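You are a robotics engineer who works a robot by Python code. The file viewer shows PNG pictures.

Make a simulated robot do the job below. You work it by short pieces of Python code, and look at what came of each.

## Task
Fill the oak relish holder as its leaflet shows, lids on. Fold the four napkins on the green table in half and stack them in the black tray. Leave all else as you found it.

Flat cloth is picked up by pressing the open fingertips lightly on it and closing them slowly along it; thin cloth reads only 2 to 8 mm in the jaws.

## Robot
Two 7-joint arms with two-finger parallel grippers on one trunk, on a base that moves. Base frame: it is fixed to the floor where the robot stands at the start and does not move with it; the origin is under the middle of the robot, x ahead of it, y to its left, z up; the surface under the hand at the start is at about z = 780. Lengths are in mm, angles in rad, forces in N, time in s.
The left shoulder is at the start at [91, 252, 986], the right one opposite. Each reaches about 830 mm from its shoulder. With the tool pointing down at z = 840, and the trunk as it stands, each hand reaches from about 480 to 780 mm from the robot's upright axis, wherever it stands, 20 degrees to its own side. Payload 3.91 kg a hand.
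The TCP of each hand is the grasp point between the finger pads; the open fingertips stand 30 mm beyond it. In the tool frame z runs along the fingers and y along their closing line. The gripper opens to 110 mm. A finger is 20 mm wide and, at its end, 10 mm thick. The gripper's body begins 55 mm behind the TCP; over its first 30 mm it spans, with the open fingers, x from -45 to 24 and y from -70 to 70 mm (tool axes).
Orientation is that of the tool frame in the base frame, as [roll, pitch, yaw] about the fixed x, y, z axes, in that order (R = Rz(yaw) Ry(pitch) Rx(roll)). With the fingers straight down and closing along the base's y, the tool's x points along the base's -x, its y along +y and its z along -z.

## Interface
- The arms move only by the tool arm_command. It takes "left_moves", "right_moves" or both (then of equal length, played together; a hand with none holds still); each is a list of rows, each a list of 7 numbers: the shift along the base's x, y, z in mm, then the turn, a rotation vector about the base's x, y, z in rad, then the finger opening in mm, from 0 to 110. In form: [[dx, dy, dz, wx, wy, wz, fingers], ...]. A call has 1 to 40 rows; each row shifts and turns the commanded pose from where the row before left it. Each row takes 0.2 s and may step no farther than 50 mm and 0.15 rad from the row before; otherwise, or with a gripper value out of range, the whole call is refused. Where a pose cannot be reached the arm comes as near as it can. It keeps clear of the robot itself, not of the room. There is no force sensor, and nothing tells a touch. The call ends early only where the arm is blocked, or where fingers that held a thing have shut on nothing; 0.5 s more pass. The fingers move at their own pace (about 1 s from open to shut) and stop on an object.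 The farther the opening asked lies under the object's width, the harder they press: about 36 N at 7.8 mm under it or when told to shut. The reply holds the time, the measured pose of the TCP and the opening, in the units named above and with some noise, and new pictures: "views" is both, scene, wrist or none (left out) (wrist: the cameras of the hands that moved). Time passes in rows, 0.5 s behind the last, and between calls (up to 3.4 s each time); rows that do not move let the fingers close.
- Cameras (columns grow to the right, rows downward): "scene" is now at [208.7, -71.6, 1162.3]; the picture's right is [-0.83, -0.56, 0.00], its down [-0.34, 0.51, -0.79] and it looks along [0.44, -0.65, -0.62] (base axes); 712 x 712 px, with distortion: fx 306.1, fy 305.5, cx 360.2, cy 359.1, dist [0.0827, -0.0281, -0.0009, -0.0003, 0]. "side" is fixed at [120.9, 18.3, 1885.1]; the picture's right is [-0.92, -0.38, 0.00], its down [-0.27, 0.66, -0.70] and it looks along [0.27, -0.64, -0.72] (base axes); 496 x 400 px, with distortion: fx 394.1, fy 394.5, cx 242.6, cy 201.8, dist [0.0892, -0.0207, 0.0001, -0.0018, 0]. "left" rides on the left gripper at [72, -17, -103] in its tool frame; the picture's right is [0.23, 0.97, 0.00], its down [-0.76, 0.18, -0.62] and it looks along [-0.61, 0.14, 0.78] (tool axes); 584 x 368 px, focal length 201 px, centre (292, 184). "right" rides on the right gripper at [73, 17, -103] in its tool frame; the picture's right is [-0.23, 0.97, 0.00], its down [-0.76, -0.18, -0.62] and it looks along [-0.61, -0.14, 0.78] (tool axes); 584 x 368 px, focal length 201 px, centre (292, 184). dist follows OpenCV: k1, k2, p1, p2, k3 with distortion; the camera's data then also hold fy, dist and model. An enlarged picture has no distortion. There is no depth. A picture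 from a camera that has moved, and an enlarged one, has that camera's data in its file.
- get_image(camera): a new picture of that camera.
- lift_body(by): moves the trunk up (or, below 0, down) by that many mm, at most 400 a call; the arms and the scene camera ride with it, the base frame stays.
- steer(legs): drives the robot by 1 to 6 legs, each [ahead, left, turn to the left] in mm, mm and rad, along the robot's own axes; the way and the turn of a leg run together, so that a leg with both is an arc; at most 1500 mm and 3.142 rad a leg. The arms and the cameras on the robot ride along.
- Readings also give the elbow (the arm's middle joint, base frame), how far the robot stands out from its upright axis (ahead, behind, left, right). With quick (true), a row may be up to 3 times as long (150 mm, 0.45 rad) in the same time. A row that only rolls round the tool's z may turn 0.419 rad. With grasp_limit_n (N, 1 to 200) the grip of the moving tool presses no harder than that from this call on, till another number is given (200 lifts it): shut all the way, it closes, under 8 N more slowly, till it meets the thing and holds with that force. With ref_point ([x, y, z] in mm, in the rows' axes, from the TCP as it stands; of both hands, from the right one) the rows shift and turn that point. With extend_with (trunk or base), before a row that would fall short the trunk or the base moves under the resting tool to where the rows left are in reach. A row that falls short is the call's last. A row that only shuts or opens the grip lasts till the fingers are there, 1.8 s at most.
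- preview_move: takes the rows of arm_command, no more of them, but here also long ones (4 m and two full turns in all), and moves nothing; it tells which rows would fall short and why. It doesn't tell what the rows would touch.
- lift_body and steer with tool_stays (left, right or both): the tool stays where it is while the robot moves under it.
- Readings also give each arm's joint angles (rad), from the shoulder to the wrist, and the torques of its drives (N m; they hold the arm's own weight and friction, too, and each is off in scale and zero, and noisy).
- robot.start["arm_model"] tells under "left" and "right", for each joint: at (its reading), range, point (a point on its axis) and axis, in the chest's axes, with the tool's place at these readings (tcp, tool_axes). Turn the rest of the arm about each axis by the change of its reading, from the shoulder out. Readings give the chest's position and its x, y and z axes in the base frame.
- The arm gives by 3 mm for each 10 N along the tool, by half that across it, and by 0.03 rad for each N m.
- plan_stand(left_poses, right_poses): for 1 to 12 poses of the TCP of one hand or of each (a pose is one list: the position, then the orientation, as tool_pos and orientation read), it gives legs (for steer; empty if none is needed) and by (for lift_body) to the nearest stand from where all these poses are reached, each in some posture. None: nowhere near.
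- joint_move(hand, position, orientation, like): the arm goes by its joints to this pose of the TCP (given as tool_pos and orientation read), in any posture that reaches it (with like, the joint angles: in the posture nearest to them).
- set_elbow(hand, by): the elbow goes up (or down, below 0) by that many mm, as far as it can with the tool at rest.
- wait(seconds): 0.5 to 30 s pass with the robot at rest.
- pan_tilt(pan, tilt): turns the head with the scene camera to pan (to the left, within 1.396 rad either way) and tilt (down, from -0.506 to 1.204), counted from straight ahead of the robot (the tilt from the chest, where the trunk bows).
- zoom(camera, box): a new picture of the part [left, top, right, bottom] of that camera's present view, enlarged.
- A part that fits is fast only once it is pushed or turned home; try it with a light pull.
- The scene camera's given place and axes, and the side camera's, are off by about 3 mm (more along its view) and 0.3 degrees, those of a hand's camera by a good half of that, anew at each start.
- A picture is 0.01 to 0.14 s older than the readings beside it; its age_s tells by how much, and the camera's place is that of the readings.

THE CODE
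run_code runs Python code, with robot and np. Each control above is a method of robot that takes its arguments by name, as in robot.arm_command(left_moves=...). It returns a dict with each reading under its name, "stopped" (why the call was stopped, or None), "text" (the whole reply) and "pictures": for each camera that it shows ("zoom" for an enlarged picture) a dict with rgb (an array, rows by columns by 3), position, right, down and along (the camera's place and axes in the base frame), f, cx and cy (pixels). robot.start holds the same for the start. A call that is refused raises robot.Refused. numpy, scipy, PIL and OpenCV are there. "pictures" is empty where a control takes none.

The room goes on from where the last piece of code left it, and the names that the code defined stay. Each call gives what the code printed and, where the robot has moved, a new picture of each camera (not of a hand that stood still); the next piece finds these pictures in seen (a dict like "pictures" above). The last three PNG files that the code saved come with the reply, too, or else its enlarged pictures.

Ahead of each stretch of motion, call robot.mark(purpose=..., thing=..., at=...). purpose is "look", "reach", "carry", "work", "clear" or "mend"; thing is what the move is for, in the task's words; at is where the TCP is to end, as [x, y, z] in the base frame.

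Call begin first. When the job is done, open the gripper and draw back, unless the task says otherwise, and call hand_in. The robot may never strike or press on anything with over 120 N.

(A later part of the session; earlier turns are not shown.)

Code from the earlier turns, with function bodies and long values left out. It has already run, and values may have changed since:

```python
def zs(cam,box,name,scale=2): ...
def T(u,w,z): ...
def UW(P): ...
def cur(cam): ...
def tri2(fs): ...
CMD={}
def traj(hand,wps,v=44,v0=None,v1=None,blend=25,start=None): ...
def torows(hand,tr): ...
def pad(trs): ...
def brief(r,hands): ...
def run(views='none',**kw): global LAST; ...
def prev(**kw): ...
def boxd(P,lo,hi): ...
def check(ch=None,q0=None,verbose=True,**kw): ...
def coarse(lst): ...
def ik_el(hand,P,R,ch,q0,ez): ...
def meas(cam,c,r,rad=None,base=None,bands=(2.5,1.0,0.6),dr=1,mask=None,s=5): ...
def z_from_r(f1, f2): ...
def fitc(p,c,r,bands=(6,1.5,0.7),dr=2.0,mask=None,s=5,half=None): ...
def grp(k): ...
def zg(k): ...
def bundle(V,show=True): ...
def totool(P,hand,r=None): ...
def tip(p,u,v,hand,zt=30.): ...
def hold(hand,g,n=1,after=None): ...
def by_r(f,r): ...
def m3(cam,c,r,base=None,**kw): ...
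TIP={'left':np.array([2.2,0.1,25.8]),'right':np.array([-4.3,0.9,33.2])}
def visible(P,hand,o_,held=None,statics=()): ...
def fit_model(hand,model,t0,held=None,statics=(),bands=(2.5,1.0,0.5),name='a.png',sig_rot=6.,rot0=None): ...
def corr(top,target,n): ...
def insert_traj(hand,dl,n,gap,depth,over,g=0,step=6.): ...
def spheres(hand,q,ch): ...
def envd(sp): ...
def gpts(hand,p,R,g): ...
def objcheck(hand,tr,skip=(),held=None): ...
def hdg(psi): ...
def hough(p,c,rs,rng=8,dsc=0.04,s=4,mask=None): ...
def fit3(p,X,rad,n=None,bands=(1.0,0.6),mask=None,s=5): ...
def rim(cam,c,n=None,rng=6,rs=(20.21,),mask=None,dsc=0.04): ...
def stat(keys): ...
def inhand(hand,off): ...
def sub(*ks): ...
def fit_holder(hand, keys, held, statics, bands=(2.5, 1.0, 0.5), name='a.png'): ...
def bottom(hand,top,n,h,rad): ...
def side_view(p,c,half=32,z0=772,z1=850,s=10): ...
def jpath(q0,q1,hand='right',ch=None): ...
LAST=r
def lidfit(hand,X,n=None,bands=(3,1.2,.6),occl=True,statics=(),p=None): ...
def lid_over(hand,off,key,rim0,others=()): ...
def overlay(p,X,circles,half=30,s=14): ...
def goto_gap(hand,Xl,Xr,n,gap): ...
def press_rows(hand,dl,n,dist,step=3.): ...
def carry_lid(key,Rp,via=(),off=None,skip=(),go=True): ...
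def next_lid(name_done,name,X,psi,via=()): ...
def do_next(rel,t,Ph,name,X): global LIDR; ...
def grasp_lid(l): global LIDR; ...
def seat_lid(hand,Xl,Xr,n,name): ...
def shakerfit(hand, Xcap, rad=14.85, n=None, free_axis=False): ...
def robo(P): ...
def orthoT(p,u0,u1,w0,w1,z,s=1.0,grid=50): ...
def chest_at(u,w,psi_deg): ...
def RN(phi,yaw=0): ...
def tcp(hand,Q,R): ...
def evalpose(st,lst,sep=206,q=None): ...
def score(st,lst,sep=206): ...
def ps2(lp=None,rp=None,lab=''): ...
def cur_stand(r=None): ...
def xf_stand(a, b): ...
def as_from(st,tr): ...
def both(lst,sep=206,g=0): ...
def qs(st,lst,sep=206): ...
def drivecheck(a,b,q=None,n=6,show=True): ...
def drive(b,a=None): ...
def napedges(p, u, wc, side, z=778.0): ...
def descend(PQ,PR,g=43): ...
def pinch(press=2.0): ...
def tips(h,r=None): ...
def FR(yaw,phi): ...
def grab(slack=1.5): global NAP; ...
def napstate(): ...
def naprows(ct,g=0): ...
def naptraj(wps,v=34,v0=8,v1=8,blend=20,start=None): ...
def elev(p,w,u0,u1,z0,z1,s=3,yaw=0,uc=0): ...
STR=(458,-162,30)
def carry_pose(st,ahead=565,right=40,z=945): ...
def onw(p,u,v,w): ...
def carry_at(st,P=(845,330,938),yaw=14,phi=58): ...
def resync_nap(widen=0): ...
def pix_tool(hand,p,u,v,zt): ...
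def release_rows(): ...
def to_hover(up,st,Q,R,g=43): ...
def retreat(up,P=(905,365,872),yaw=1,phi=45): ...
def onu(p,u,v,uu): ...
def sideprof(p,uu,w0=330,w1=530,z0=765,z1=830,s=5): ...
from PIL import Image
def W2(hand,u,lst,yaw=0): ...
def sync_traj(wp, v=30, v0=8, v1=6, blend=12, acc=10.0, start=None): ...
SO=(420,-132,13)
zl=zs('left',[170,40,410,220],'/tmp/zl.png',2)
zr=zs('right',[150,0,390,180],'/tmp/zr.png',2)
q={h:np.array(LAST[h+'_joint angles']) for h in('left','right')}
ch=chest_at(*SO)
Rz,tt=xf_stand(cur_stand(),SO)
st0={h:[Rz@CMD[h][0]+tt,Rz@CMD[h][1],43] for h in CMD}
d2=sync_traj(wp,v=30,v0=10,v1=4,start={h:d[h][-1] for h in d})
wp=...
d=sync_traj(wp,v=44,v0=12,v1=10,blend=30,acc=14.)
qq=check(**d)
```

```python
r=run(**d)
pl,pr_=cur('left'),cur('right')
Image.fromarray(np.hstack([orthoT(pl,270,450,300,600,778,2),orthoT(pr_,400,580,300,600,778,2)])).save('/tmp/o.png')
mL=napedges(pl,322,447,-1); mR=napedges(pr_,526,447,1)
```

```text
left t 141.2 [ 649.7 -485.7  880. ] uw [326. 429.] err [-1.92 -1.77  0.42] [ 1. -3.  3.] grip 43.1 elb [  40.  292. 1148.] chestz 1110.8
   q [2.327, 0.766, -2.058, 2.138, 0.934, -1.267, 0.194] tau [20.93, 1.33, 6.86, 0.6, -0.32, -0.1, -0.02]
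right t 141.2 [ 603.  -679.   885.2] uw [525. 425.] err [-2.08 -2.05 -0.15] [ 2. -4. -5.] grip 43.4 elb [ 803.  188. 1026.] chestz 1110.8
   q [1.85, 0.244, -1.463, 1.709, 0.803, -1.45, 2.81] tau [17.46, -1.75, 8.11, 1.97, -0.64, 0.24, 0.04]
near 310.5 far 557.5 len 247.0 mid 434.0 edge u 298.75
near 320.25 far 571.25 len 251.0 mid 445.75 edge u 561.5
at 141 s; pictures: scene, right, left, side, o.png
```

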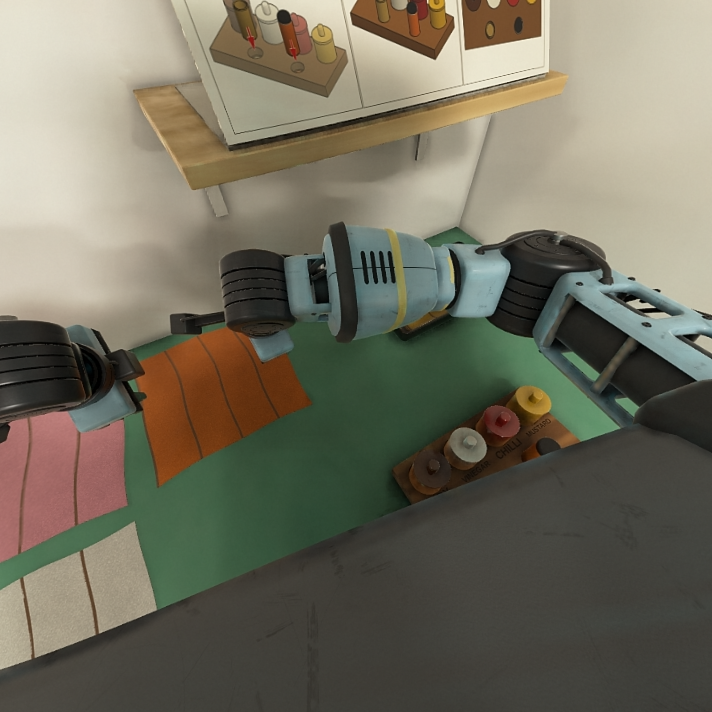

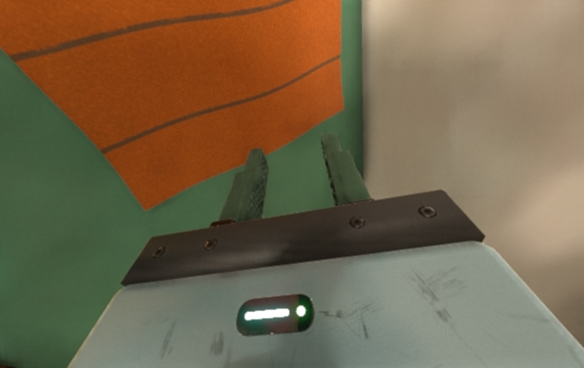

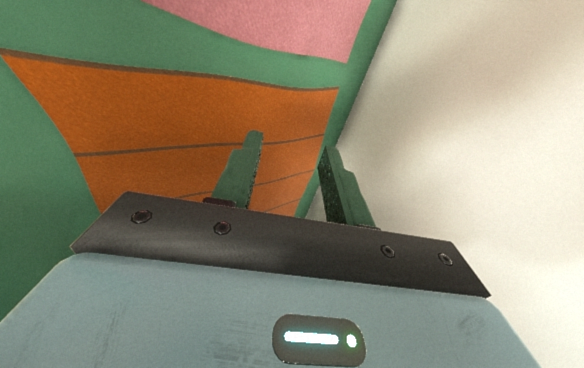

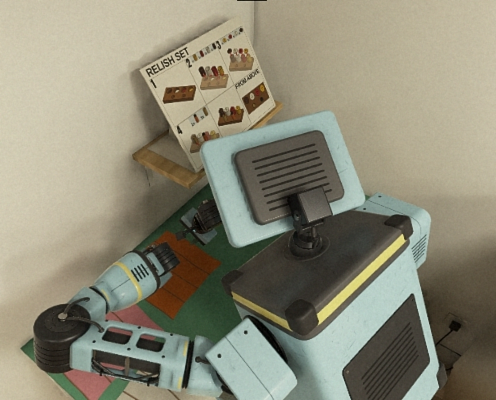

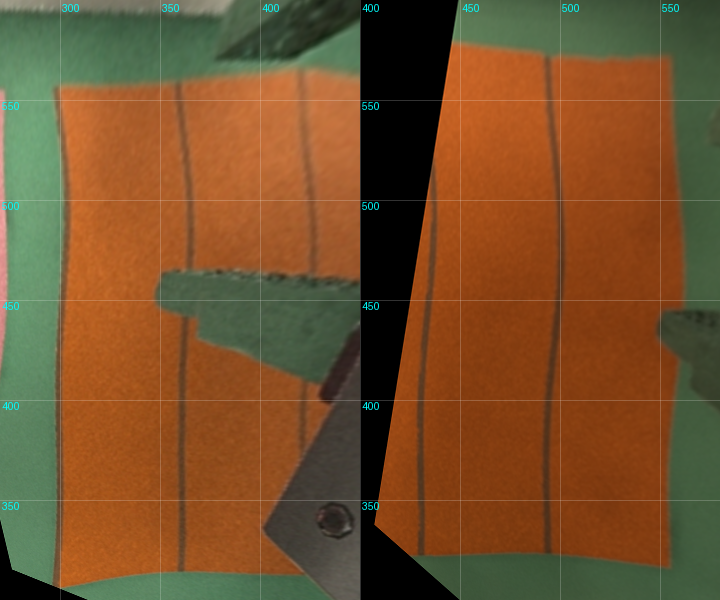

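```python
uL,uR=mL[1]+22,mR[1]-22
wp={'left':W2('left',uL,[(mL[0]+3,815,15,43),(mL[0],789,0,43),(mL[0],785,0,43)]),'right':W2('right',uR,[(mR[0]+1,814,17,43),(mR[0],788,0,43),(mR[0],784,0,43)])}
d=sync_traj(wp,v=30,v0=10,v1=8,blend=8)
for h,u,w,z in(('left',uL,mL[0],779),('right',uR,mR[0],778)): d[h]+=W2(h,u,[(w,z+2,0,43),(w,z,0,43)])
for h in d: print([(UW(p+R@TIP[h]).round(0).tolist(),round(np.degrees(np.arccos(-R[2,2])))) for p,R,g in d[h]])
qq=check(**d); prev(**d)
for h in d: print(h,[round(gpts(h,*x)[:,2].min(),1) for x in d[h]])
```

```text
[([322.0, 444.0, 854.0], 31), ([322.0, 443.0, 846.0], 28), ([321.0, 441.0, 834.0], 23), ([321.0, 438.0, 822.0], 18), ([321.0, 437.0, 812.0], 13), ([321.0, 436.0, 803.0], 8), ([321.0, 435.0, 795.0], 4), ([321.0, 434.0, 790.0], 1), ([321.0, 434.0, 785.0], 0), ([321.0, 434.0, 781.0], 0), ([321.0, 434.0, 779.0], 0)]
[([528.0, 445.0, 853.0], 31), ([531.0, 446.0, 844.0], 28), ([535.0, 446.0, 830.0], 23), ([539.0, 447.0, 817.0], 18), ([540.0, 447.0, 808.0], 13), ([539.0, 446.0, 800.0], 8), ([539.0, 446.0, 793.0], 4), ([539.0, 446.0, 788.0], 1), ([539.0, 446.0, 784.0], 0), ([539.0, 446.0, 780.0], 0), ([539.0, 446.0, 778.0], 0)]
clear {('left', 'table'): (64, 'body', 10), ('right', 'shelf'): (33, 'fore', 5), ('right', 'leaf'): (60, 'wrist', 2), 'arms': (46, 'flange', 'cam', 0)} ikerr {'left': np.float64(0.0), 'right': np.float64(0.0)}
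   left [ 2.16  0.69 -1.99  1.69  1.58 -1.19 -0.35] elbow [  65.  307. 1108.]
   right [ 1.79  0.01 -1.36  1.03  1.21 -1.58  2.33] elbow [ 727.  203. 1008.]
preview 11 rows: every row is in reach
left [np.float64(837.6), np.float64(831.1), np.float64(821.7), np.float64(812.5), np.float64(804.6), np.float64(798.5), np.float64(793.1), np.float64(789.1), np.float64(785.0), np.float64(781.0), np.float64(779.0)]
right [np.float64(837.0), np.float64(829.3), np.float64(818.1), np.float64(807.3), np.float64(800.7), np.float64(795.7), np.float64(791.3), np.float64(787.9), np.float64(784.0), np.float64(780.0), np.float64(778.0)]
at 141 s; pictures: scene, side
```

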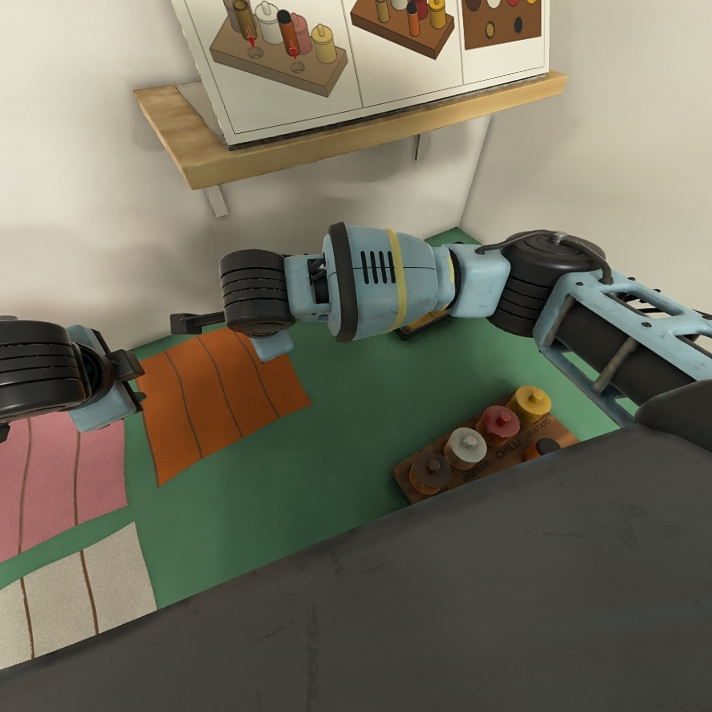

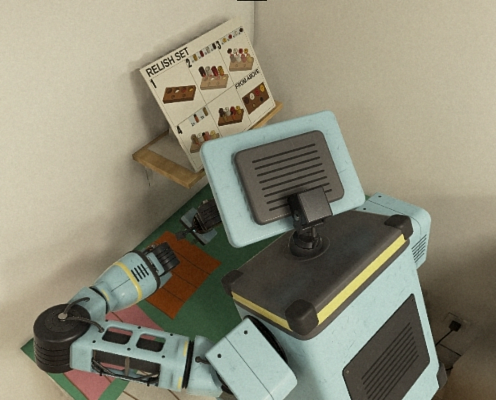

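```python
robot.mark(purpose='reach',thing='orange napkin',at=d['right'][-1][0].tolist())
r=run(**d)
print({h:UW(tips(h)).round(1) for h in CMD})
pl,pr_=cur('left'),cur('right')
napedges(pl,uL,mL[0],-1); napedges(pr_,uR-4,mR[0],1)
```

```text
left t 143.8 [ 653.4 -484.7  805.9] uw [325. 433.] err [-1.45 -1.35  1.1 ] [ 4.  1. -2.] grip 42.8 elb [  69.  307. 1111.] chestz 1111.0
   q [2.169, 0.679, -2.004, 1.695, 1.588, -1.19, -0.353] tau [22.78, 1.12, 6.78, 0.5, 0.35, 0.05, -0.05]
right t 143.8 [ 619.  -695.3  813.7] uw [538. 444.] err [-1.7  -2.18  2.5 ] [ 5. -5. -4.] grip 43.4 elb [ 734.  204. 1015.] chestz 1111.0
   q [1.812, 0.028, -1.407, 1.047, 1.257, -1.559, 2.349] tau [17.85, -2.47, 4.57, 1.4, 0.09, 0.17, -0.04]
{'left': array([322.3, 432.8, 780.1]), 'right': array([541.8, 444.6, 780.5])}
near 310.5 far 559.75 len 249.25 mid 435.125 edge u 298.5
near 314.75 far 567.75 len 253.0 mid 441.25 edge u 560.75
at 144 s; pictures: scene, right, left, side
```

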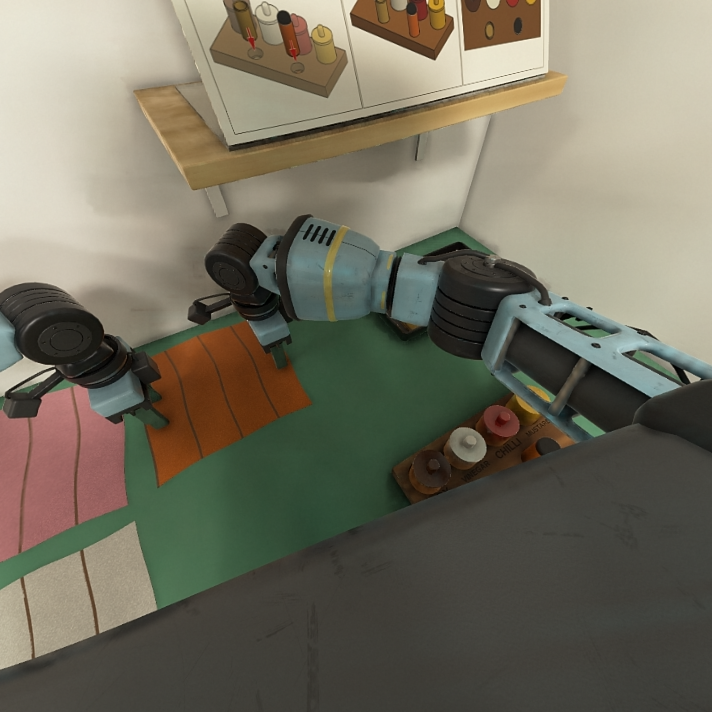

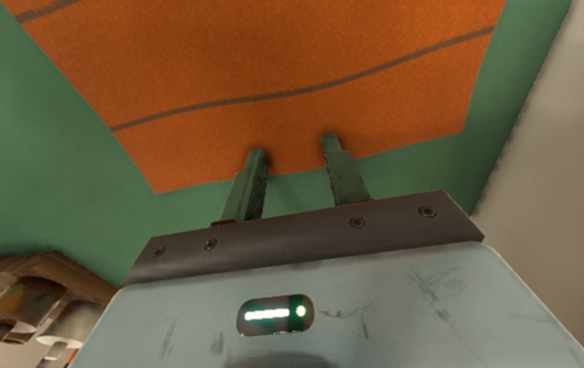

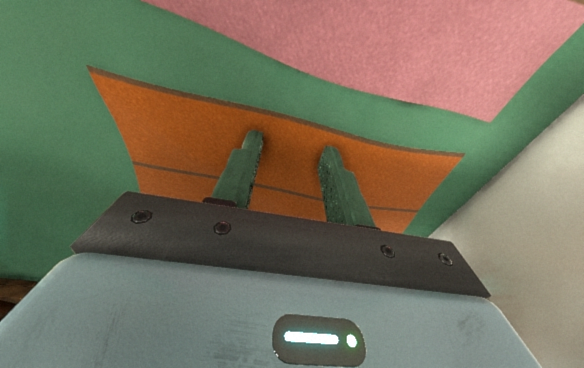

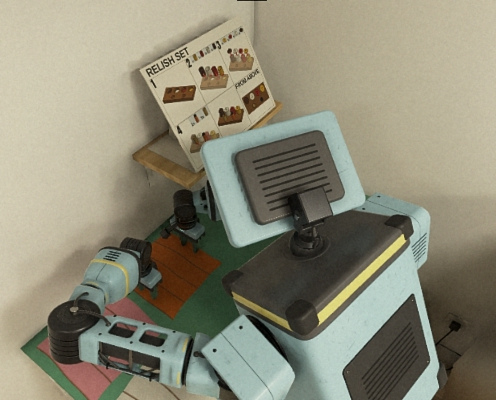

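```python
robot.mark(purpose='work',thing='orange napkin (pinch its midline)',at=CMD['right'][0].tolist())
r=pinch(press=2.0)
grab()
c,F=napstate(); st=cur_stand(); print(st)
for CA in (dict(P=(903,375,938),yaw=2,phi=60),dict(P=(880,340,942),yaw=6,phi=60),dict(P=(860,330,942),yaw=10,phi=60)):
    cp=carry_at(st,**CA); print(CA,'->',UW(cp[0]).round(0),cp[1:])
    U0=UW(c)
    d=naptraj([(T(U0[0],U0[1],812),-1,12),(T(U0[0]-2,U0[1],870),-2,40),(T(U0[0]+10,U0[1],930),-4,57),cp],v=36,v0=8,v1=10)
    qq=check(**d); drivecheck(st,STR,qq); print(len(d['left']),{h:UW(d[h][-1][0]+d[h][-1][1]@TIP[h]).round(0) for h in d})
```

```text
left t 146.8 [ 653.2 -485.1  805.8] uw [325. 433.] err [-1.65 -1.75  1.9 ] [ 2.  1. -7.] grip 1.9 elb [  68.  307. 1110.] chestz 1110.9
   q [2.166, 0.681, -1.998, 1.695, 1.588, -1.19, -0.358] tau [22.19, 2.57, 5.46, 0.24, 0.02, -0.13, -0.04]
right t 146.8 [ 619.1 -694.1  814.3] uw [536. 443.] err [-1.6  -0.98  2.6 ] [ 4. -7.  2.] grip 1.9 elb [ 734.  204. 1015.] chestz 1110.9
   q [1.812, 0.03, -1.405, 1.054, 1.253, -1.557, 2.349] tau [18.06, -1.24, 4.7, 1.76, 0.1, -0.42, -0.05]
yaw -3.1 sep 218.2 [431.69 438.67 780.54]
(np.float64(417.24123844613166), np.float64(-124.53918636292076), np.float64(12.551776749651564))
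{'P': (903, 375, 938), 'yaw': 2, 'phi': 60} -> [681. 521. 938.] (np.float64(-15.448223250348436), 60)
clear {('left', 'shelf'): (15, 'fore', 17), ('left', 'leaf'): (37, 'fore', 18), ('left', 'table'): (65, 'body', 0), ('right', 'shelf'): (19, 'wrist', 18), ('right', 'leaf'): (46, 'wrist', 18), 'arms': (58, 'body', 'cam', 0)} ikerr {'left': np.float64(0.0), 'right': np.float64(0.0)}
   left [ 2.2  -0.13 -1.89  1.32  0.79 -1.69  0.36] elbow [ 331.  298. 1128.]
   right [ 1.74  0.78 -1.2   1.53  1.04 -0.66  1.95] elbow [ 945.   75. 1023.]
drive [-20.2  -51.77  -0.3 ] [[425.0, -130.0, 15.0], [432.0, -136.0, 18.0], [439.0, -142.0, 21.0], [446.0, -148.0, 24.0], [452.0, -155.0, 27.0], [458.0, -162.0, 30.0]] {('left', 'shelf'): (18, 'fore'), ('left', 'leaf'): (40, 'fore'), ('right', 'shelf'): (30, 'wrist'), ('right', 'leaf'): (56, 'wrist'), ('right', 'rwall'): (51, 'upper')}
19 {'left': array([576., 493., 938.]), 'right': array([785., 550., 938.])}
{'P': (880, 340, 942), 'yaw': 6, 'phi': 60} -> [669. 481. 942.] (np.float64(-11.448223250348434), 60)
clear {('left', 'shelf'): (32, 'fore', 18), ('left', 'leaf'): (54, 'fore', 18), ('left', 'table'): (65, 'body', 0), ('right', 'shelf'): (29, 'wrist', 4), ('right', 'leaf'): (56, 'wrist', 4), 'arms': (58, 'body', 'cam', 0)} ikerr {'left': np.float64(0.0), 'right': np.float64(0.0)}
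   left [ 2.23 -0.05 -1.88  1.54  0.79 -1.74  0.42] elbow [ 308.  307. 1139.]
   right [ 1.68  0.88 -1.16  1.79  0.81 -0.77  2.24] elbow [ 963.   45. 1019.]
drive [-20.2  -51.77  -0.3 ] [[425.0, -130.0, 15.0], [432.0, -136.0, 18.0], [439.0, -142.0, 21.0], [446.0, -148.0, 24.0], [452.0, -155.0, 27.0], [458.0, -162.0, 30.0]] {('left', 'shelf'): (31, 'upper'), ('left', 'leaf'): (46, 'upper'), ('right', 'shelf'): (36, 'body'), ('right', 'leaf'): (62, 'body'), ('right', 'rwall'): (43, 'upper')}
19 {'left': array([563., 460., 942.]), 'right': array([776., 502., 942.])}
{'P': (860, 330, 942), 'yaw': 10, 'phi': 60} -> [653. 465. 942.] (np.float64(-7.448223250348434), 60)
clear {('left', 'shelf'): (37, 'body', 17), ('left', 'leaf'): (64, 'body', 16), ('left', 'table'): (65, 'body', 0), ('right', 'shelf'): (29, 'wrist', 4), ('right', 'leaf'): (56, 'wrist', 4), 'arms': (58, 'body', 'cam', 0)} ikerr {'left': np.float64(0.0), 'right': np.float64(0.0)}
   left [ 2.25  0.03 -1.89  1.69  0.76 -1.73  0.43] elbow [ 282.  315. 1145.]
   right [ 1.64  0.89 -1.14  1.92  0.65 -0.9   2.42] elbow [ 964.   41. 1011.]
drive [-20.2  -51.77  -0.3 ] [[425.0, -130.0, 15.0], [432.0, -136.0, 18.0], [439.0, -142.0, 21.0], [446.0, -148.0, 24.0], [452.0, -155.0, 27.0], [458.0, -162.0, 30.0]] {('left', 'shelf'): (27, 'fore'), ('left', 'leaf'): (43, 'fore'), ('right', 'shelf'): (36, 'body'), ('right', 'leaf'): (63, 'body'), ('right', 'rwall'): (44, 'upper')}
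18 {'left': array([546., 452., 942.]), 'right': array([761., 479., 942.])}
at 147 s; pictures: scene, right, left, side
```

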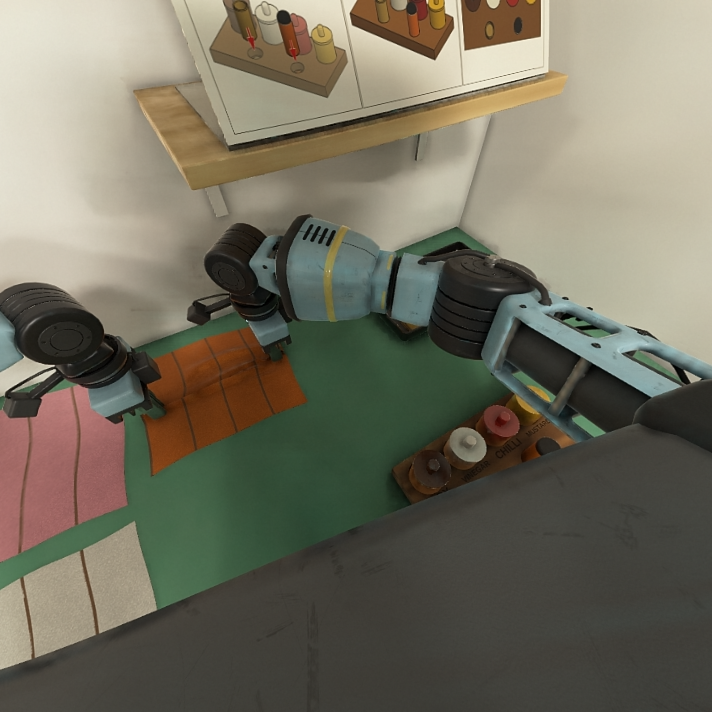

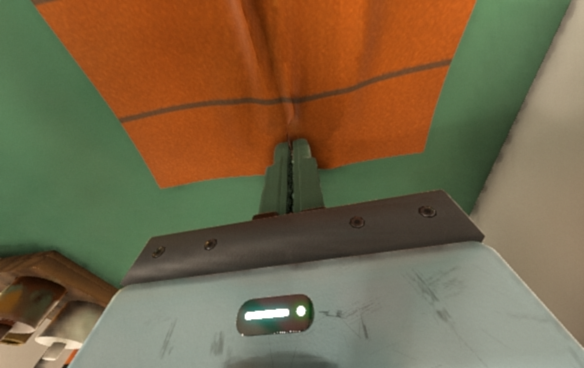

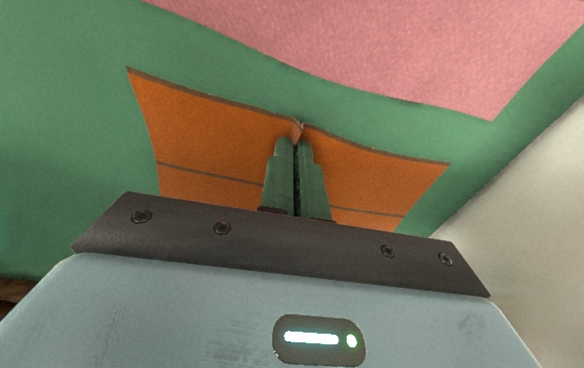

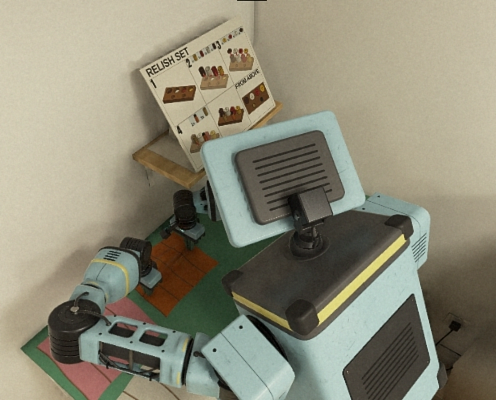

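```python
CA=dict(P=(880,340,942),yaw=6,phi=60); cp=carry_at(st,**CA)
d=naptraj([(T(U0[0],U0[1],812),-3,12),(T(U0[0]-2,U0[1],868),-3,40),(T(U0[0]+14,U0[1],932),-4,58),cp],v=36,v0=8,v1=10,blend=25)
qq=check(**d); pv=prev(**d)
if 'every row' in pv['text']:
    robot.mark(purpose='carry',thing='orange napkin',at=d['right'][-1][0].tolist())
    r=run(**d)
    q={h:np.array(LAST[h+'_joint angles']) for h in('left','right')}; drivecheck(cur_stand(),STR,q)
```

```text
clear {('left', 'shelf'): (32, 'fore', 18), ('left', 'leaf'): (54, 'fore', 18), ('left', 'table'): (65, 'body', 0), ('right', 'shelf'): (29, 'wrist', 4), ('right', 'leaf'): (55, 'wrist', 4), 'arms': (58, 'body', 'cam', 0)} ikerr {'left': np.float64(0.0), 'right': np.float64(0.0)}
   left [ 2.23 -0.06 -1.88  1.54  0.79 -1.74  0.42] elbow [ 309.  307. 1140.]
   right [ 1.68  0.88 -1.17  1.79  0.81 -0.77  2.24] elbow [ 963.   46. 1020.]
preview 19 rows: every row is in reach
left t 151.2 [ 605.7 -727.5  954.6] uw [572. 437.] err [-1.31 -2.12  0.16] [-3. -2.  2.] grip 1.9 elb [ 313.  305. 1145.] chestz 1111.3
   q [2.25, -0.07, -1.904, 1.536, 0.812, -1.726, 0.442] tau [24.62, 2.81, 6.4, -0.44, -0.47, -0.31, 0.01]
right t 151.2 [ 595.4 -937.5  958. ] uw [779. 472.] err [-1.28 -2.08 -0.29] [-0. -6.  0.] grip 1.9 elb [ 961.   43. 1006.] chestz 1111.3
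   q [1.609, 0.867, -1.075, 1.792, 0.803, -0.796, 2.194] tau [16.69, 2.39, 8.37, 2.5, -0.46, 0.7, 0.01]
drive [-20.2  -51.77  -0.3 ] [[425.0, -130.0, 15.0], [432.0, -136.0, 18.0], [439.0, -142.0, 21.0], [446.0, -148.0, 24.0], [452.0, -155.0, 27.0], [458.0, -162.0, 30.0]] {('left', 'shelf'): (34, 'fore'), ('left', 'leaf'): (48, 'fore'), ('right', 'shelf'): (38, 'body'), ('right', 'leaf'): (64, 'body'), ('right', 'rwall'): (47, 'fore')}
at 151 s; pictures: scene, right, left, side
```

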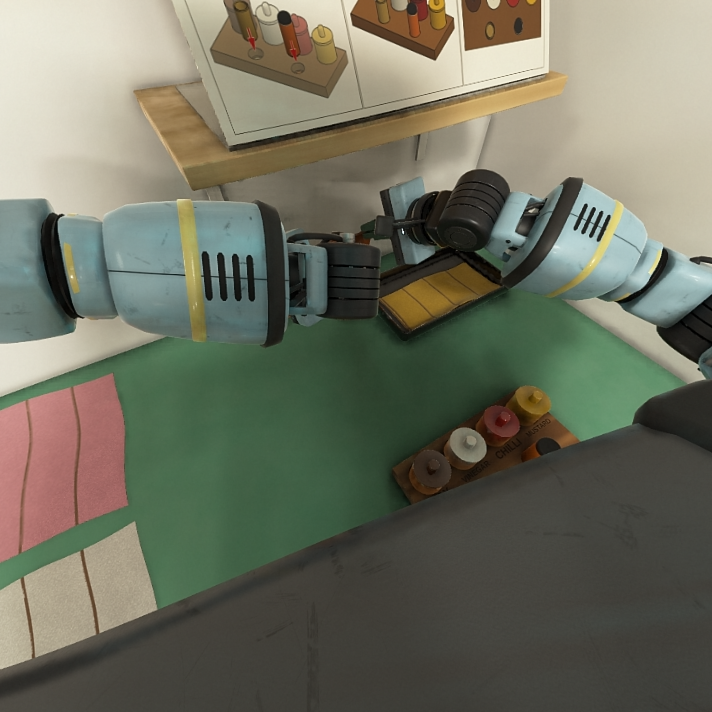

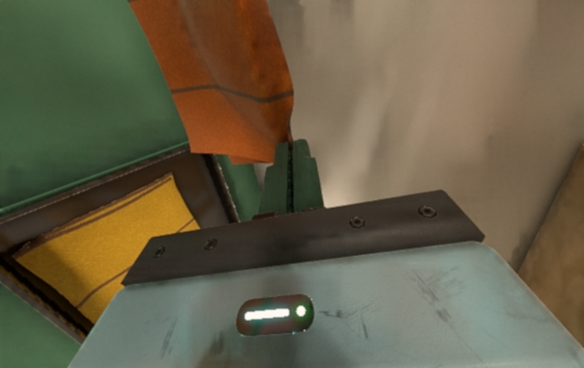

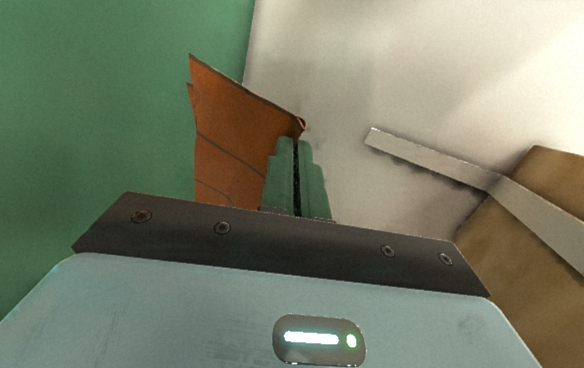

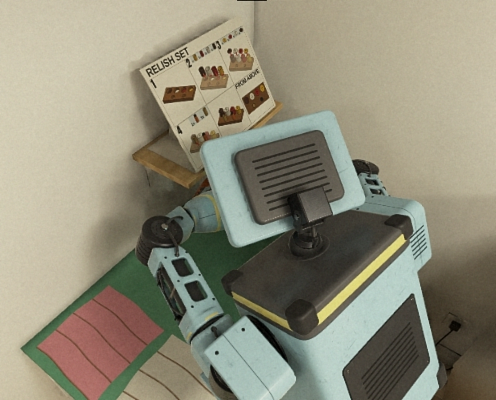

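```python
robot.mark(purpose='carry',thing='orange napkin',at=T(985,330,958).tolist())
r=drive(STR)
for h in CMD: CMD[h][2]=0
c,F=napstate(); print(UW(c).round(1),{h:UW(tips(h)).round(1) for h in CMD})
pl,pr_=cur('left'),cur('right')
Image.fromarray(np.vstack([orthoT(pl,730,1110,310,560,803,2.5),orthoT(pr_,730,1110,310,560,803,2.5)])).save('/tmp/o.png')
```

```text
stand [ 463.4 -160.3   29.6] None
left t 152.7 [ 462.1 -898.2  954.1] uw [769. 333.] err [0. 0. 0.] [0. 0. 0.] grip 1.9 elb [ 484.  281. 1145.] chestz 1111.6
   q [2.25, -0.068, -1.906, 1.538, 0.81, -1.73, 0.442] tau [25.52, 2.84, 6.86, -0.19, -0.46, -0.22, -0.08]
right t 152.7 [  390.5 -1096.4   958.1] uw [978. 305.] err [0. 0. 0.] [0. 0. 0.] grip 1.9 elb [1028. -158. 1006.] chestz 1111.6
   q [1.609, 0.869, -1.073, 1.796, 0.801, -0.798, 2.196] tau [17.05, 2.69, 8.78, 2.3, -0.43, 0.69, 0.03]
[877.1 344.7 941.8] {'left': array([769.1, 355.8, 941.5]), 'right': array([985.1, 333.7, 942.2])}
at 153 s; pictures: scene, right, left, side, o.png
```

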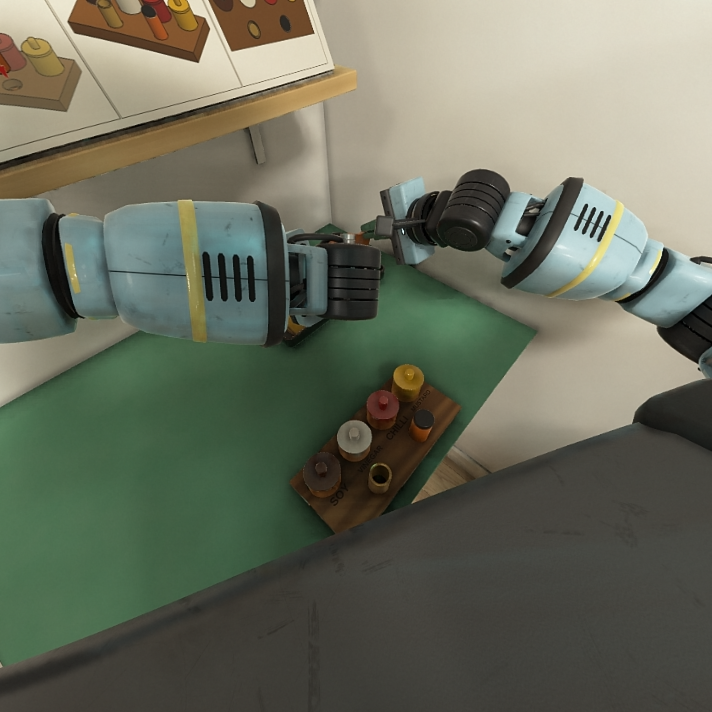

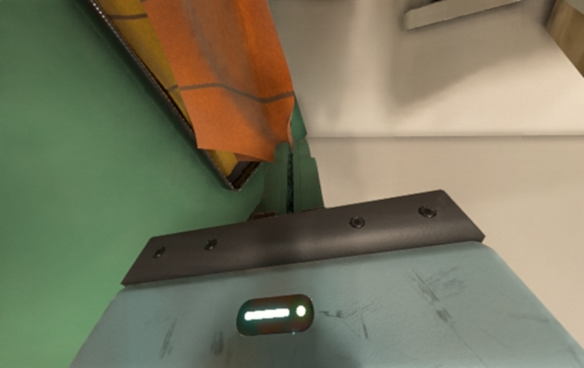

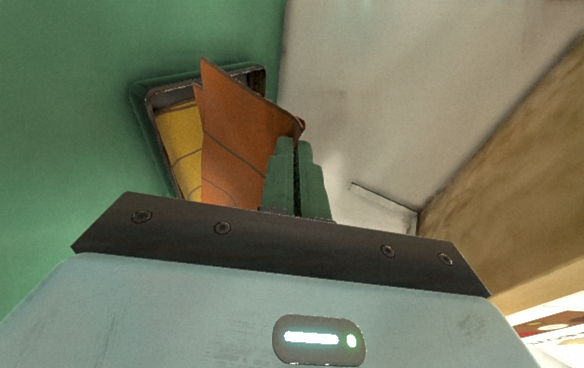

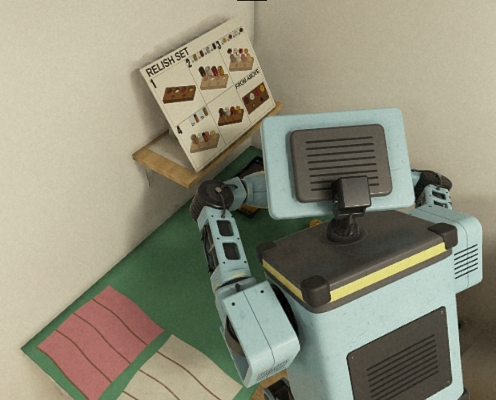

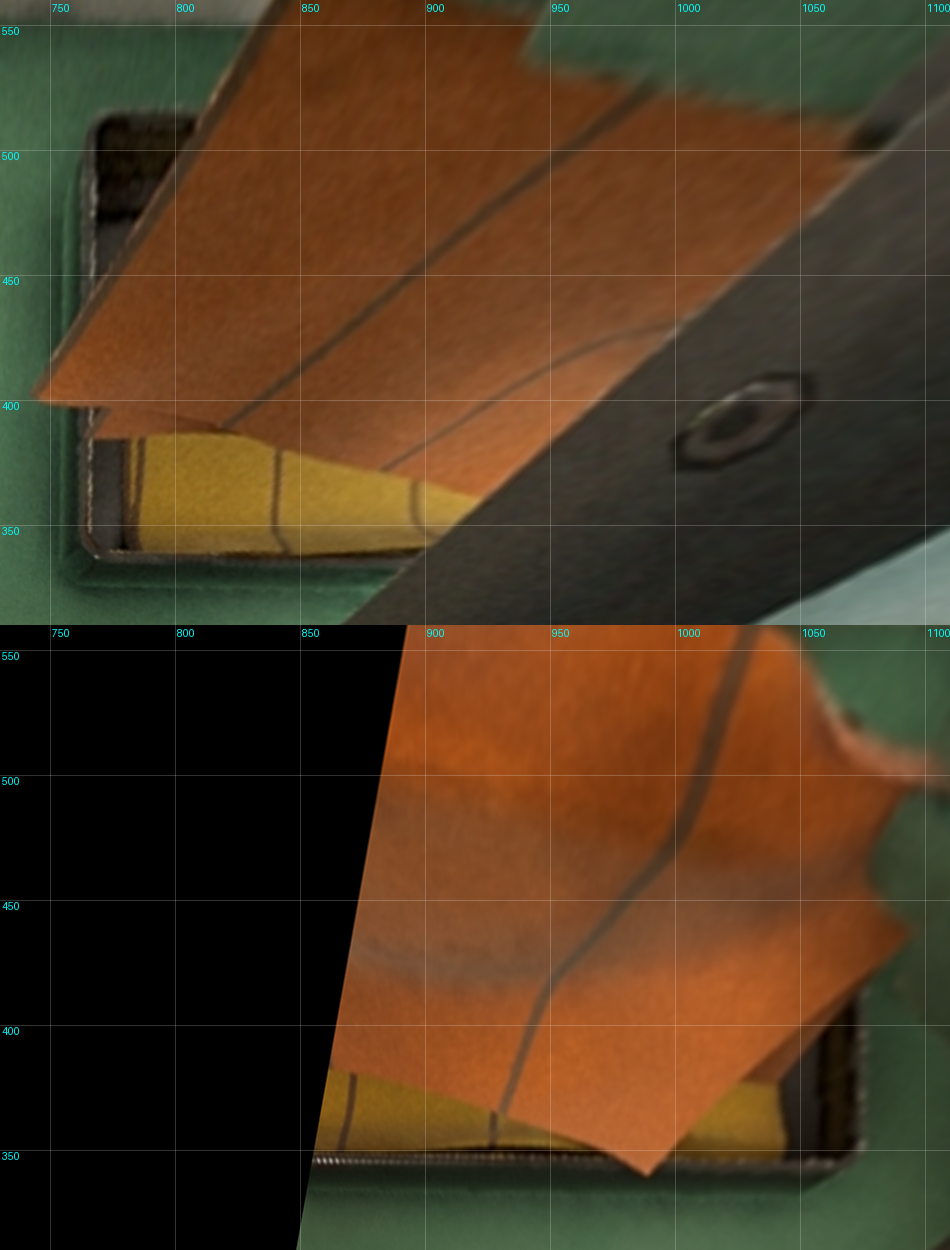

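```python
UT,YT=920,-2.0
def laypath(dz=0,wf=499,we=371,UT=920,YT=-2.0,pe=27):
    return [(T(UT-4,440,940+dz*.3),-0.5,63),(T(UT,wf,924+dz*.7),YT,64),(T(UT,wf-2,903+dz),YT,62),(T(UT,464,878+dz),YT,56),(T(UT,430,849+dz),YT,48),(T(UT,we+25,818+dz),YT,38),(T(UT,we,798+dz),YT,pe)]
lp=laypath()
d1=naptraj(lp[:2],v=32,v0=8,v1=8,blend=25)
s1=(lp[1][0],FR(*lp[1][1:]))
d2=naptraj(lp[2:],v=20,v0=8,v1=6,blend=12,start=s1)
d={h:d1[h]+d2[h] for h in d1}
print([UW((d['left'][i][0]+d['left'][i][1]@TIP['left']+d['right'][i][0]+d['right'][i][1]@TIP['right'])/2).round(0).tolist() for i in range(len(d['left']))])
check(**d1); check(**d); prev(**d)
for h in d:
    U=np.array([UW(x) for x in gpts(h,d[h][-1][0],d[h][-1][1],16)]); print(h,'min w below rim',U[U[:,2]<808][:,1].min(), 'min z',U[:,2].min())
```

```text
[[880.0, 352.0, 942.0], [886.0, 368.0, 941.0], [897.0, 392.0, 941.0], [908.0, 421.0, 940.0], [916.0, 449.0, 937.0], [918.0, 475.0, 930.0], [920.0, 492.0, 926.0], [920.0, 499.0, 924.0], [920.0, 498.0, 916.0], [920.0, 492.0, 901.0], [920.0, 478.0, 888.0], [920.0, 462.0, 876.0], [920.0, 447.0, 864.0], [920.0, 432.0, 851.0], [920.0, 420.0, 840.0], [920.0, 408.0, 829.0], [920.0, 396.0, 819.0], [920.0, 388.0, 811.0], [920.0, 380.0, 805.0], [920.0, 373.0, 800.0], [920.0, 371.0, 798.0]]
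clear {('left', 'shelf'): (36, 'upper', 0), ('left', 'leaf'): (50, 'fore', 0), ('right', 'shelf'): (49, 'body', 4), ('right', 'rwall'): (45, 'upper', 0), 'arms': (58, 'body', 'cam', 0)} ikerr {'left': np.float64(0.0), 'right': np.float64(0.0)}
   left [ 2.01 -0.22 -1.76  0.75  0.51 -1.45  0.08] elbow [ 521.  248. 1070.]
   right [ 1.78  0.31 -1.01  0.71  1.47 -0.57  1.14] elbow [ 938.    7. 1019.]
clear {('left', 'shelf'): (36, 'upper', 0), ('left', 'leaf'): (50, 'fore', 0), ('left', 'table'): (50, 'body', 19), ('right', 'shelf'): (49, 'body', 4), ('right', 'rwall'): (45, 'upper', 0), ('right', 'table'): (57, 'body', 19), 'arms': (58, 'body', 'cam', 0)} ikerr {'left': np.float64(0.0), 'right': np.float64(0.0)}
   left [ 1.82 -0.19 -1.5   0.88  0.82 -1.53  0.02] elbow [ 511.  246. 1019.]
   right [ 1.78  0.47 -1.26  0.93  1.32 -1.07  1.48] elbow [ 971.  -30. 1016.]
preview 21 rows: every row is in reach
left min w below rim 342.2142298887808 min z 789.1112160986926
right min w below rim 349.2861320132009 min z 790.074612253593
at 155 s; pictures: scene, side
```

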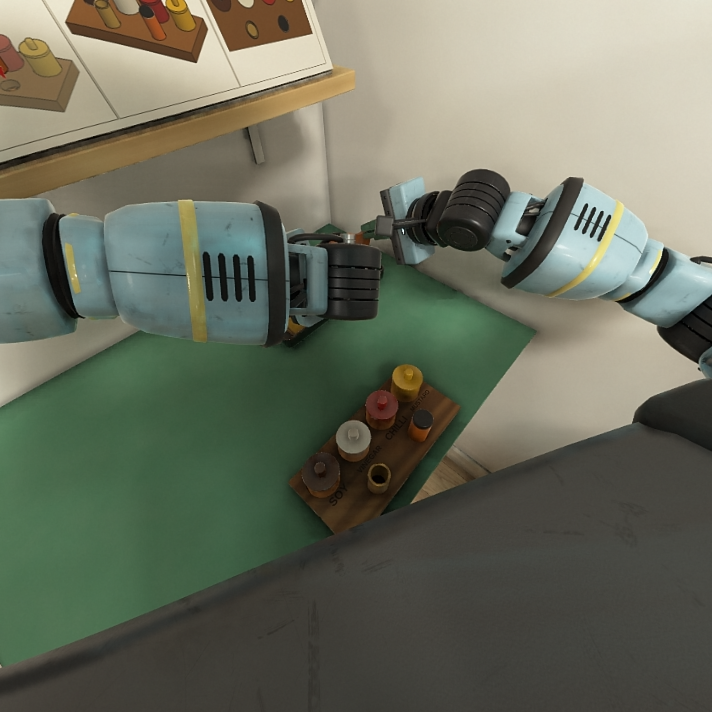

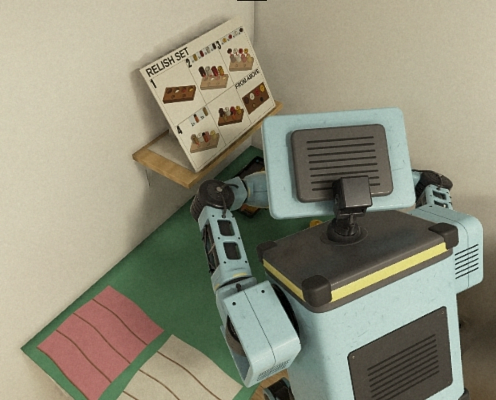

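```python
robot.mark(purpose='carry',thing='orange napkin',at=d2['right'][-1][0].tolist())
r=run(**d1)
zl=zs('left',[130,20,370,220],'/tmp/zl.png',2)
zr=zs('right',[110,0,370,200],'/tmp/zr.png',2)
print({h:UW(tips(h)).round(1) for h in CMD})
Image.fromarray(np.vstack([sideprof(zl,788,430,560,770,950,3),sideprof(zr,1048,430,560,770,950,3)])).save('/tmp/prof.png')
```

```text
left t 157.5 [ 588.  -972.6  935.5] uw [815. 472.] err [-0.67 -0.44  0.62] [-4.  1.  1.] grip 1.9 elb [ 527.  244. 1092.] chestz 1112.0
   q [2.093, -0.241, -1.976, 0.757, 0.733, -1.398, 0.169] tau [29.3, 2.19, 3.84, -1.12, -0.52, -0.17, -0.06]
right t 157.5 [  543.4 -1178.2   938.4] uw [1026.  472.] err [-0.36 -0.59  0.21] [ 1.  3. -6.] grip 1.9 elb [ 940.    7. 1023.] chestz 1112.0
   q [1.796, 0.316, -1.059, 0.703, 1.497, -0.555, 1.152] tau [23.44, 0.05, 4.63, 3.45, 0.06, 1.02, 0.03]
{'left': array([812.3, 495.1, 924.4]), 'right': array([1029.1,  502. ,  924.4])}
at 158 s; pictures: scene, right, left, side, zl.png, zr.png, prof.png
```

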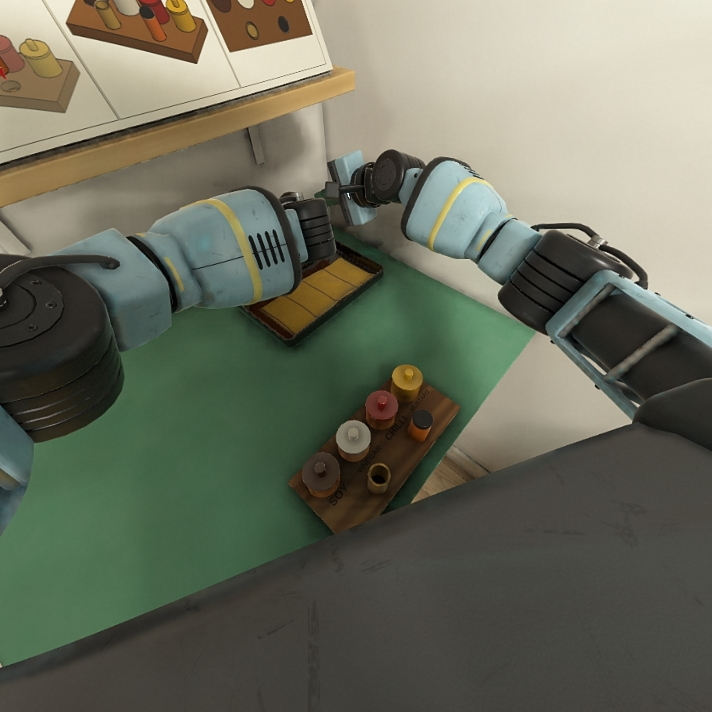

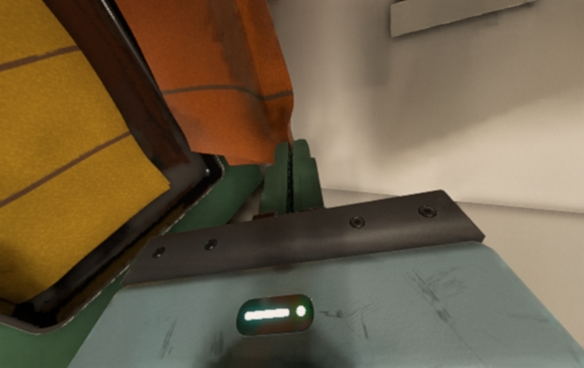

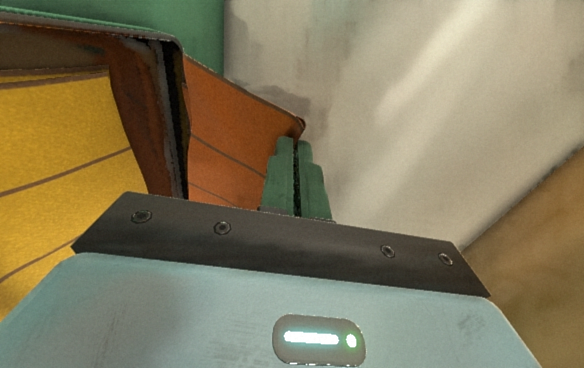

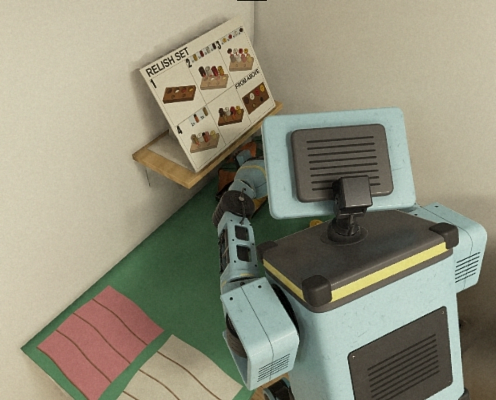

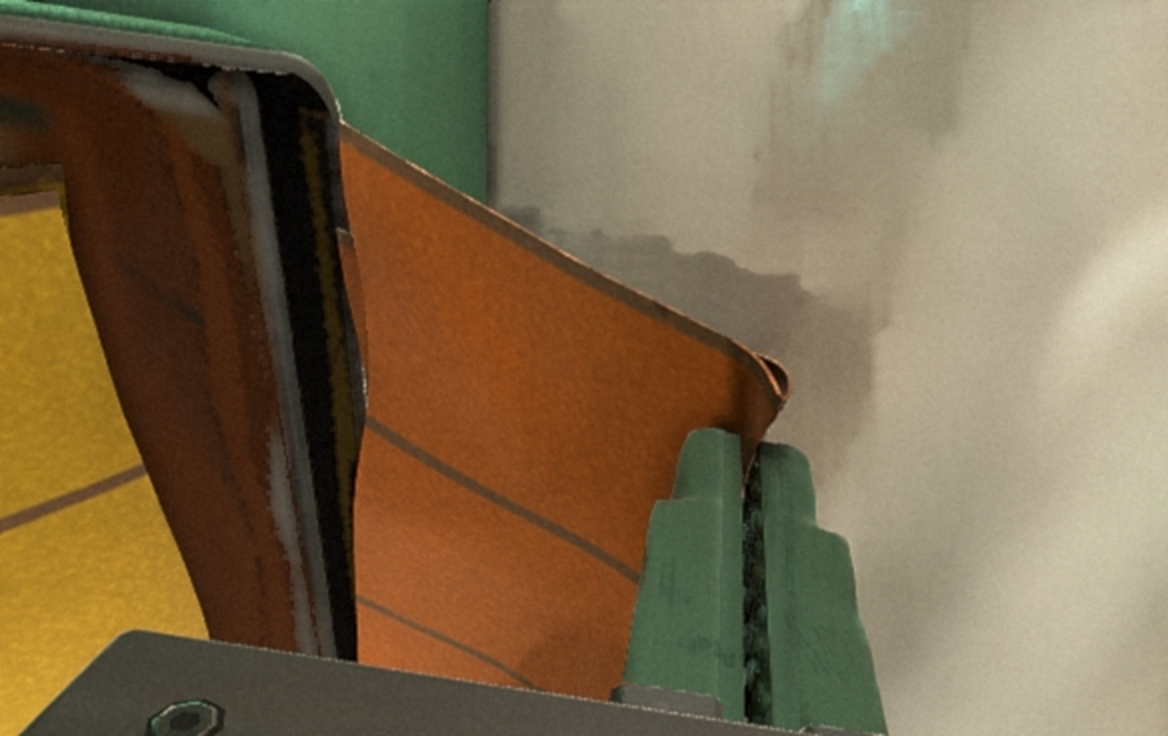

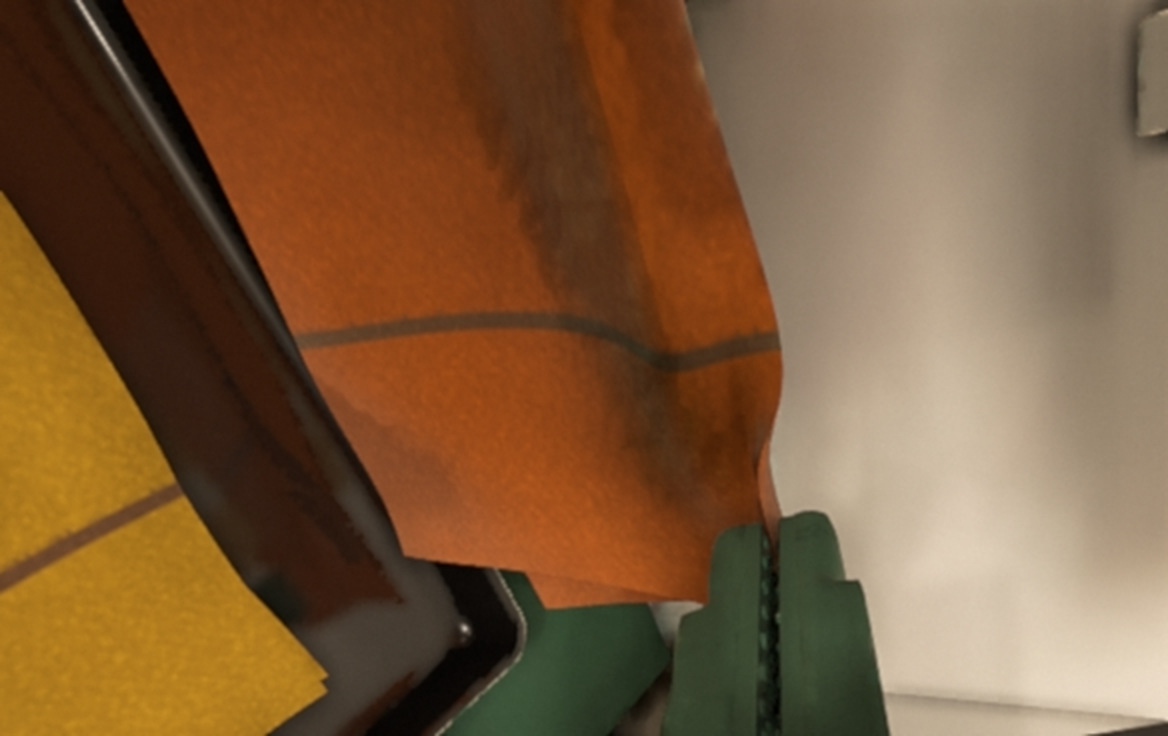

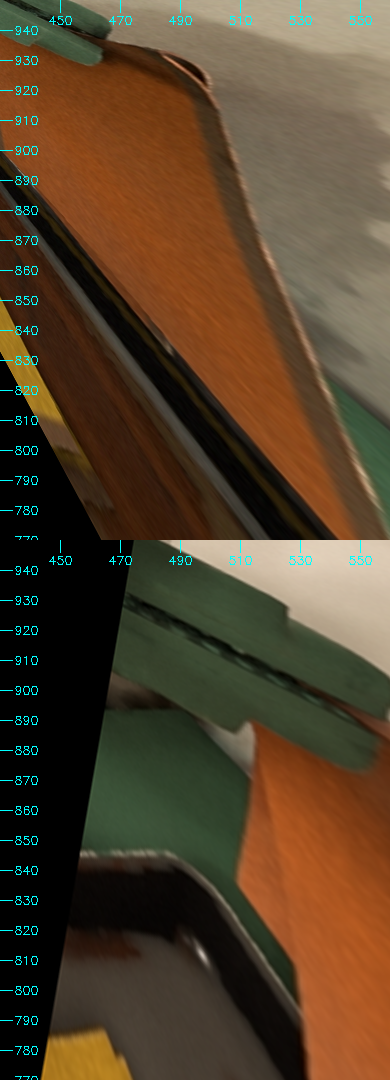

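```python
lp2=[(T(UT,486,906),YT,62),(T(UT,462,880),YT,56),(T(UT,430,849),YT,48),(T(UT,396,818),YT,37),(T(UT,371,798),YT,24)]
d2=naptraj(lp2,v=20,v0=8,v1=6,blend=12)
check(**d2)
r=run(**d2)
zl=zs('left',[170,40,410,220],'/tmp/zl.png',2)
zr=zs('right',[170,20,430,220],'/tmp/zr.png',2)
print({h:UW(tips(h)).round(1) for h in CMD})
Image.fromarray(np.vstack([sideprof(zl,788),sideprof(zr,1048)])).save('/tmp/prof.png')
```

```text
clear {('left', 'shelf'): (60, 'fore', 0), ('left', 'table'): (54, 'body', 9), ('right', 'shelf'): (66, 'body', 0), ('right', 'rwall'): (57, 'fore', 5), ('right', 'table'): (61, 'body', 9), 'arms': (58, 'body', 'cam', 0)} ikerr {'left': np.float64(0.0), 'right': np.float64(0.0)}
   left [ 1.84 -0.19 -1.5   0.85  0.89 -1.51 -0.  ] elbow [ 511.  247. 1024.]
   right [ 1.82  0.43 -1.31  0.86  1.36 -1.1   1.46] elbow [ 964.  -18. 1026.]
left t 161.3 [ 474.4 -948.2  821.7] uw [815. 356.] err [-1.29 -0.91  0.71] [ 1. -3.  3.] grip 1.9 elb [ 517.  249. 1050.] chestz 1111.8
   q [1.939, -0.197, -1.709, 0.845, 1.107, -1.428, 0.056] tau [28.16, 0.93, 4.92, 0.85, -0.18, 0.0, -0.01]
right t 161.3 [  434.1 -1154.    828.8] uw [1025.  360.] err [-0.58 -0.55  0.25] [-1.  0.  3.] grip 1.9 elb [ 965.  -18. 1026.] chestz 1111.8
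   q [1.82, 0.429, -1.314, 0.859, 1.361, -1.105, 1.457] tau [21.27, 0.77, 5.45, 1.95, 0.04, 0.56, 0.05]
{'left': array([812.8, 366.4, 798.2]), 'right': array([1028.9,  374.1,  798.7])}
at 161 s; pictures: scene, right, left, side, zl.png, zr.png, prof.png
```

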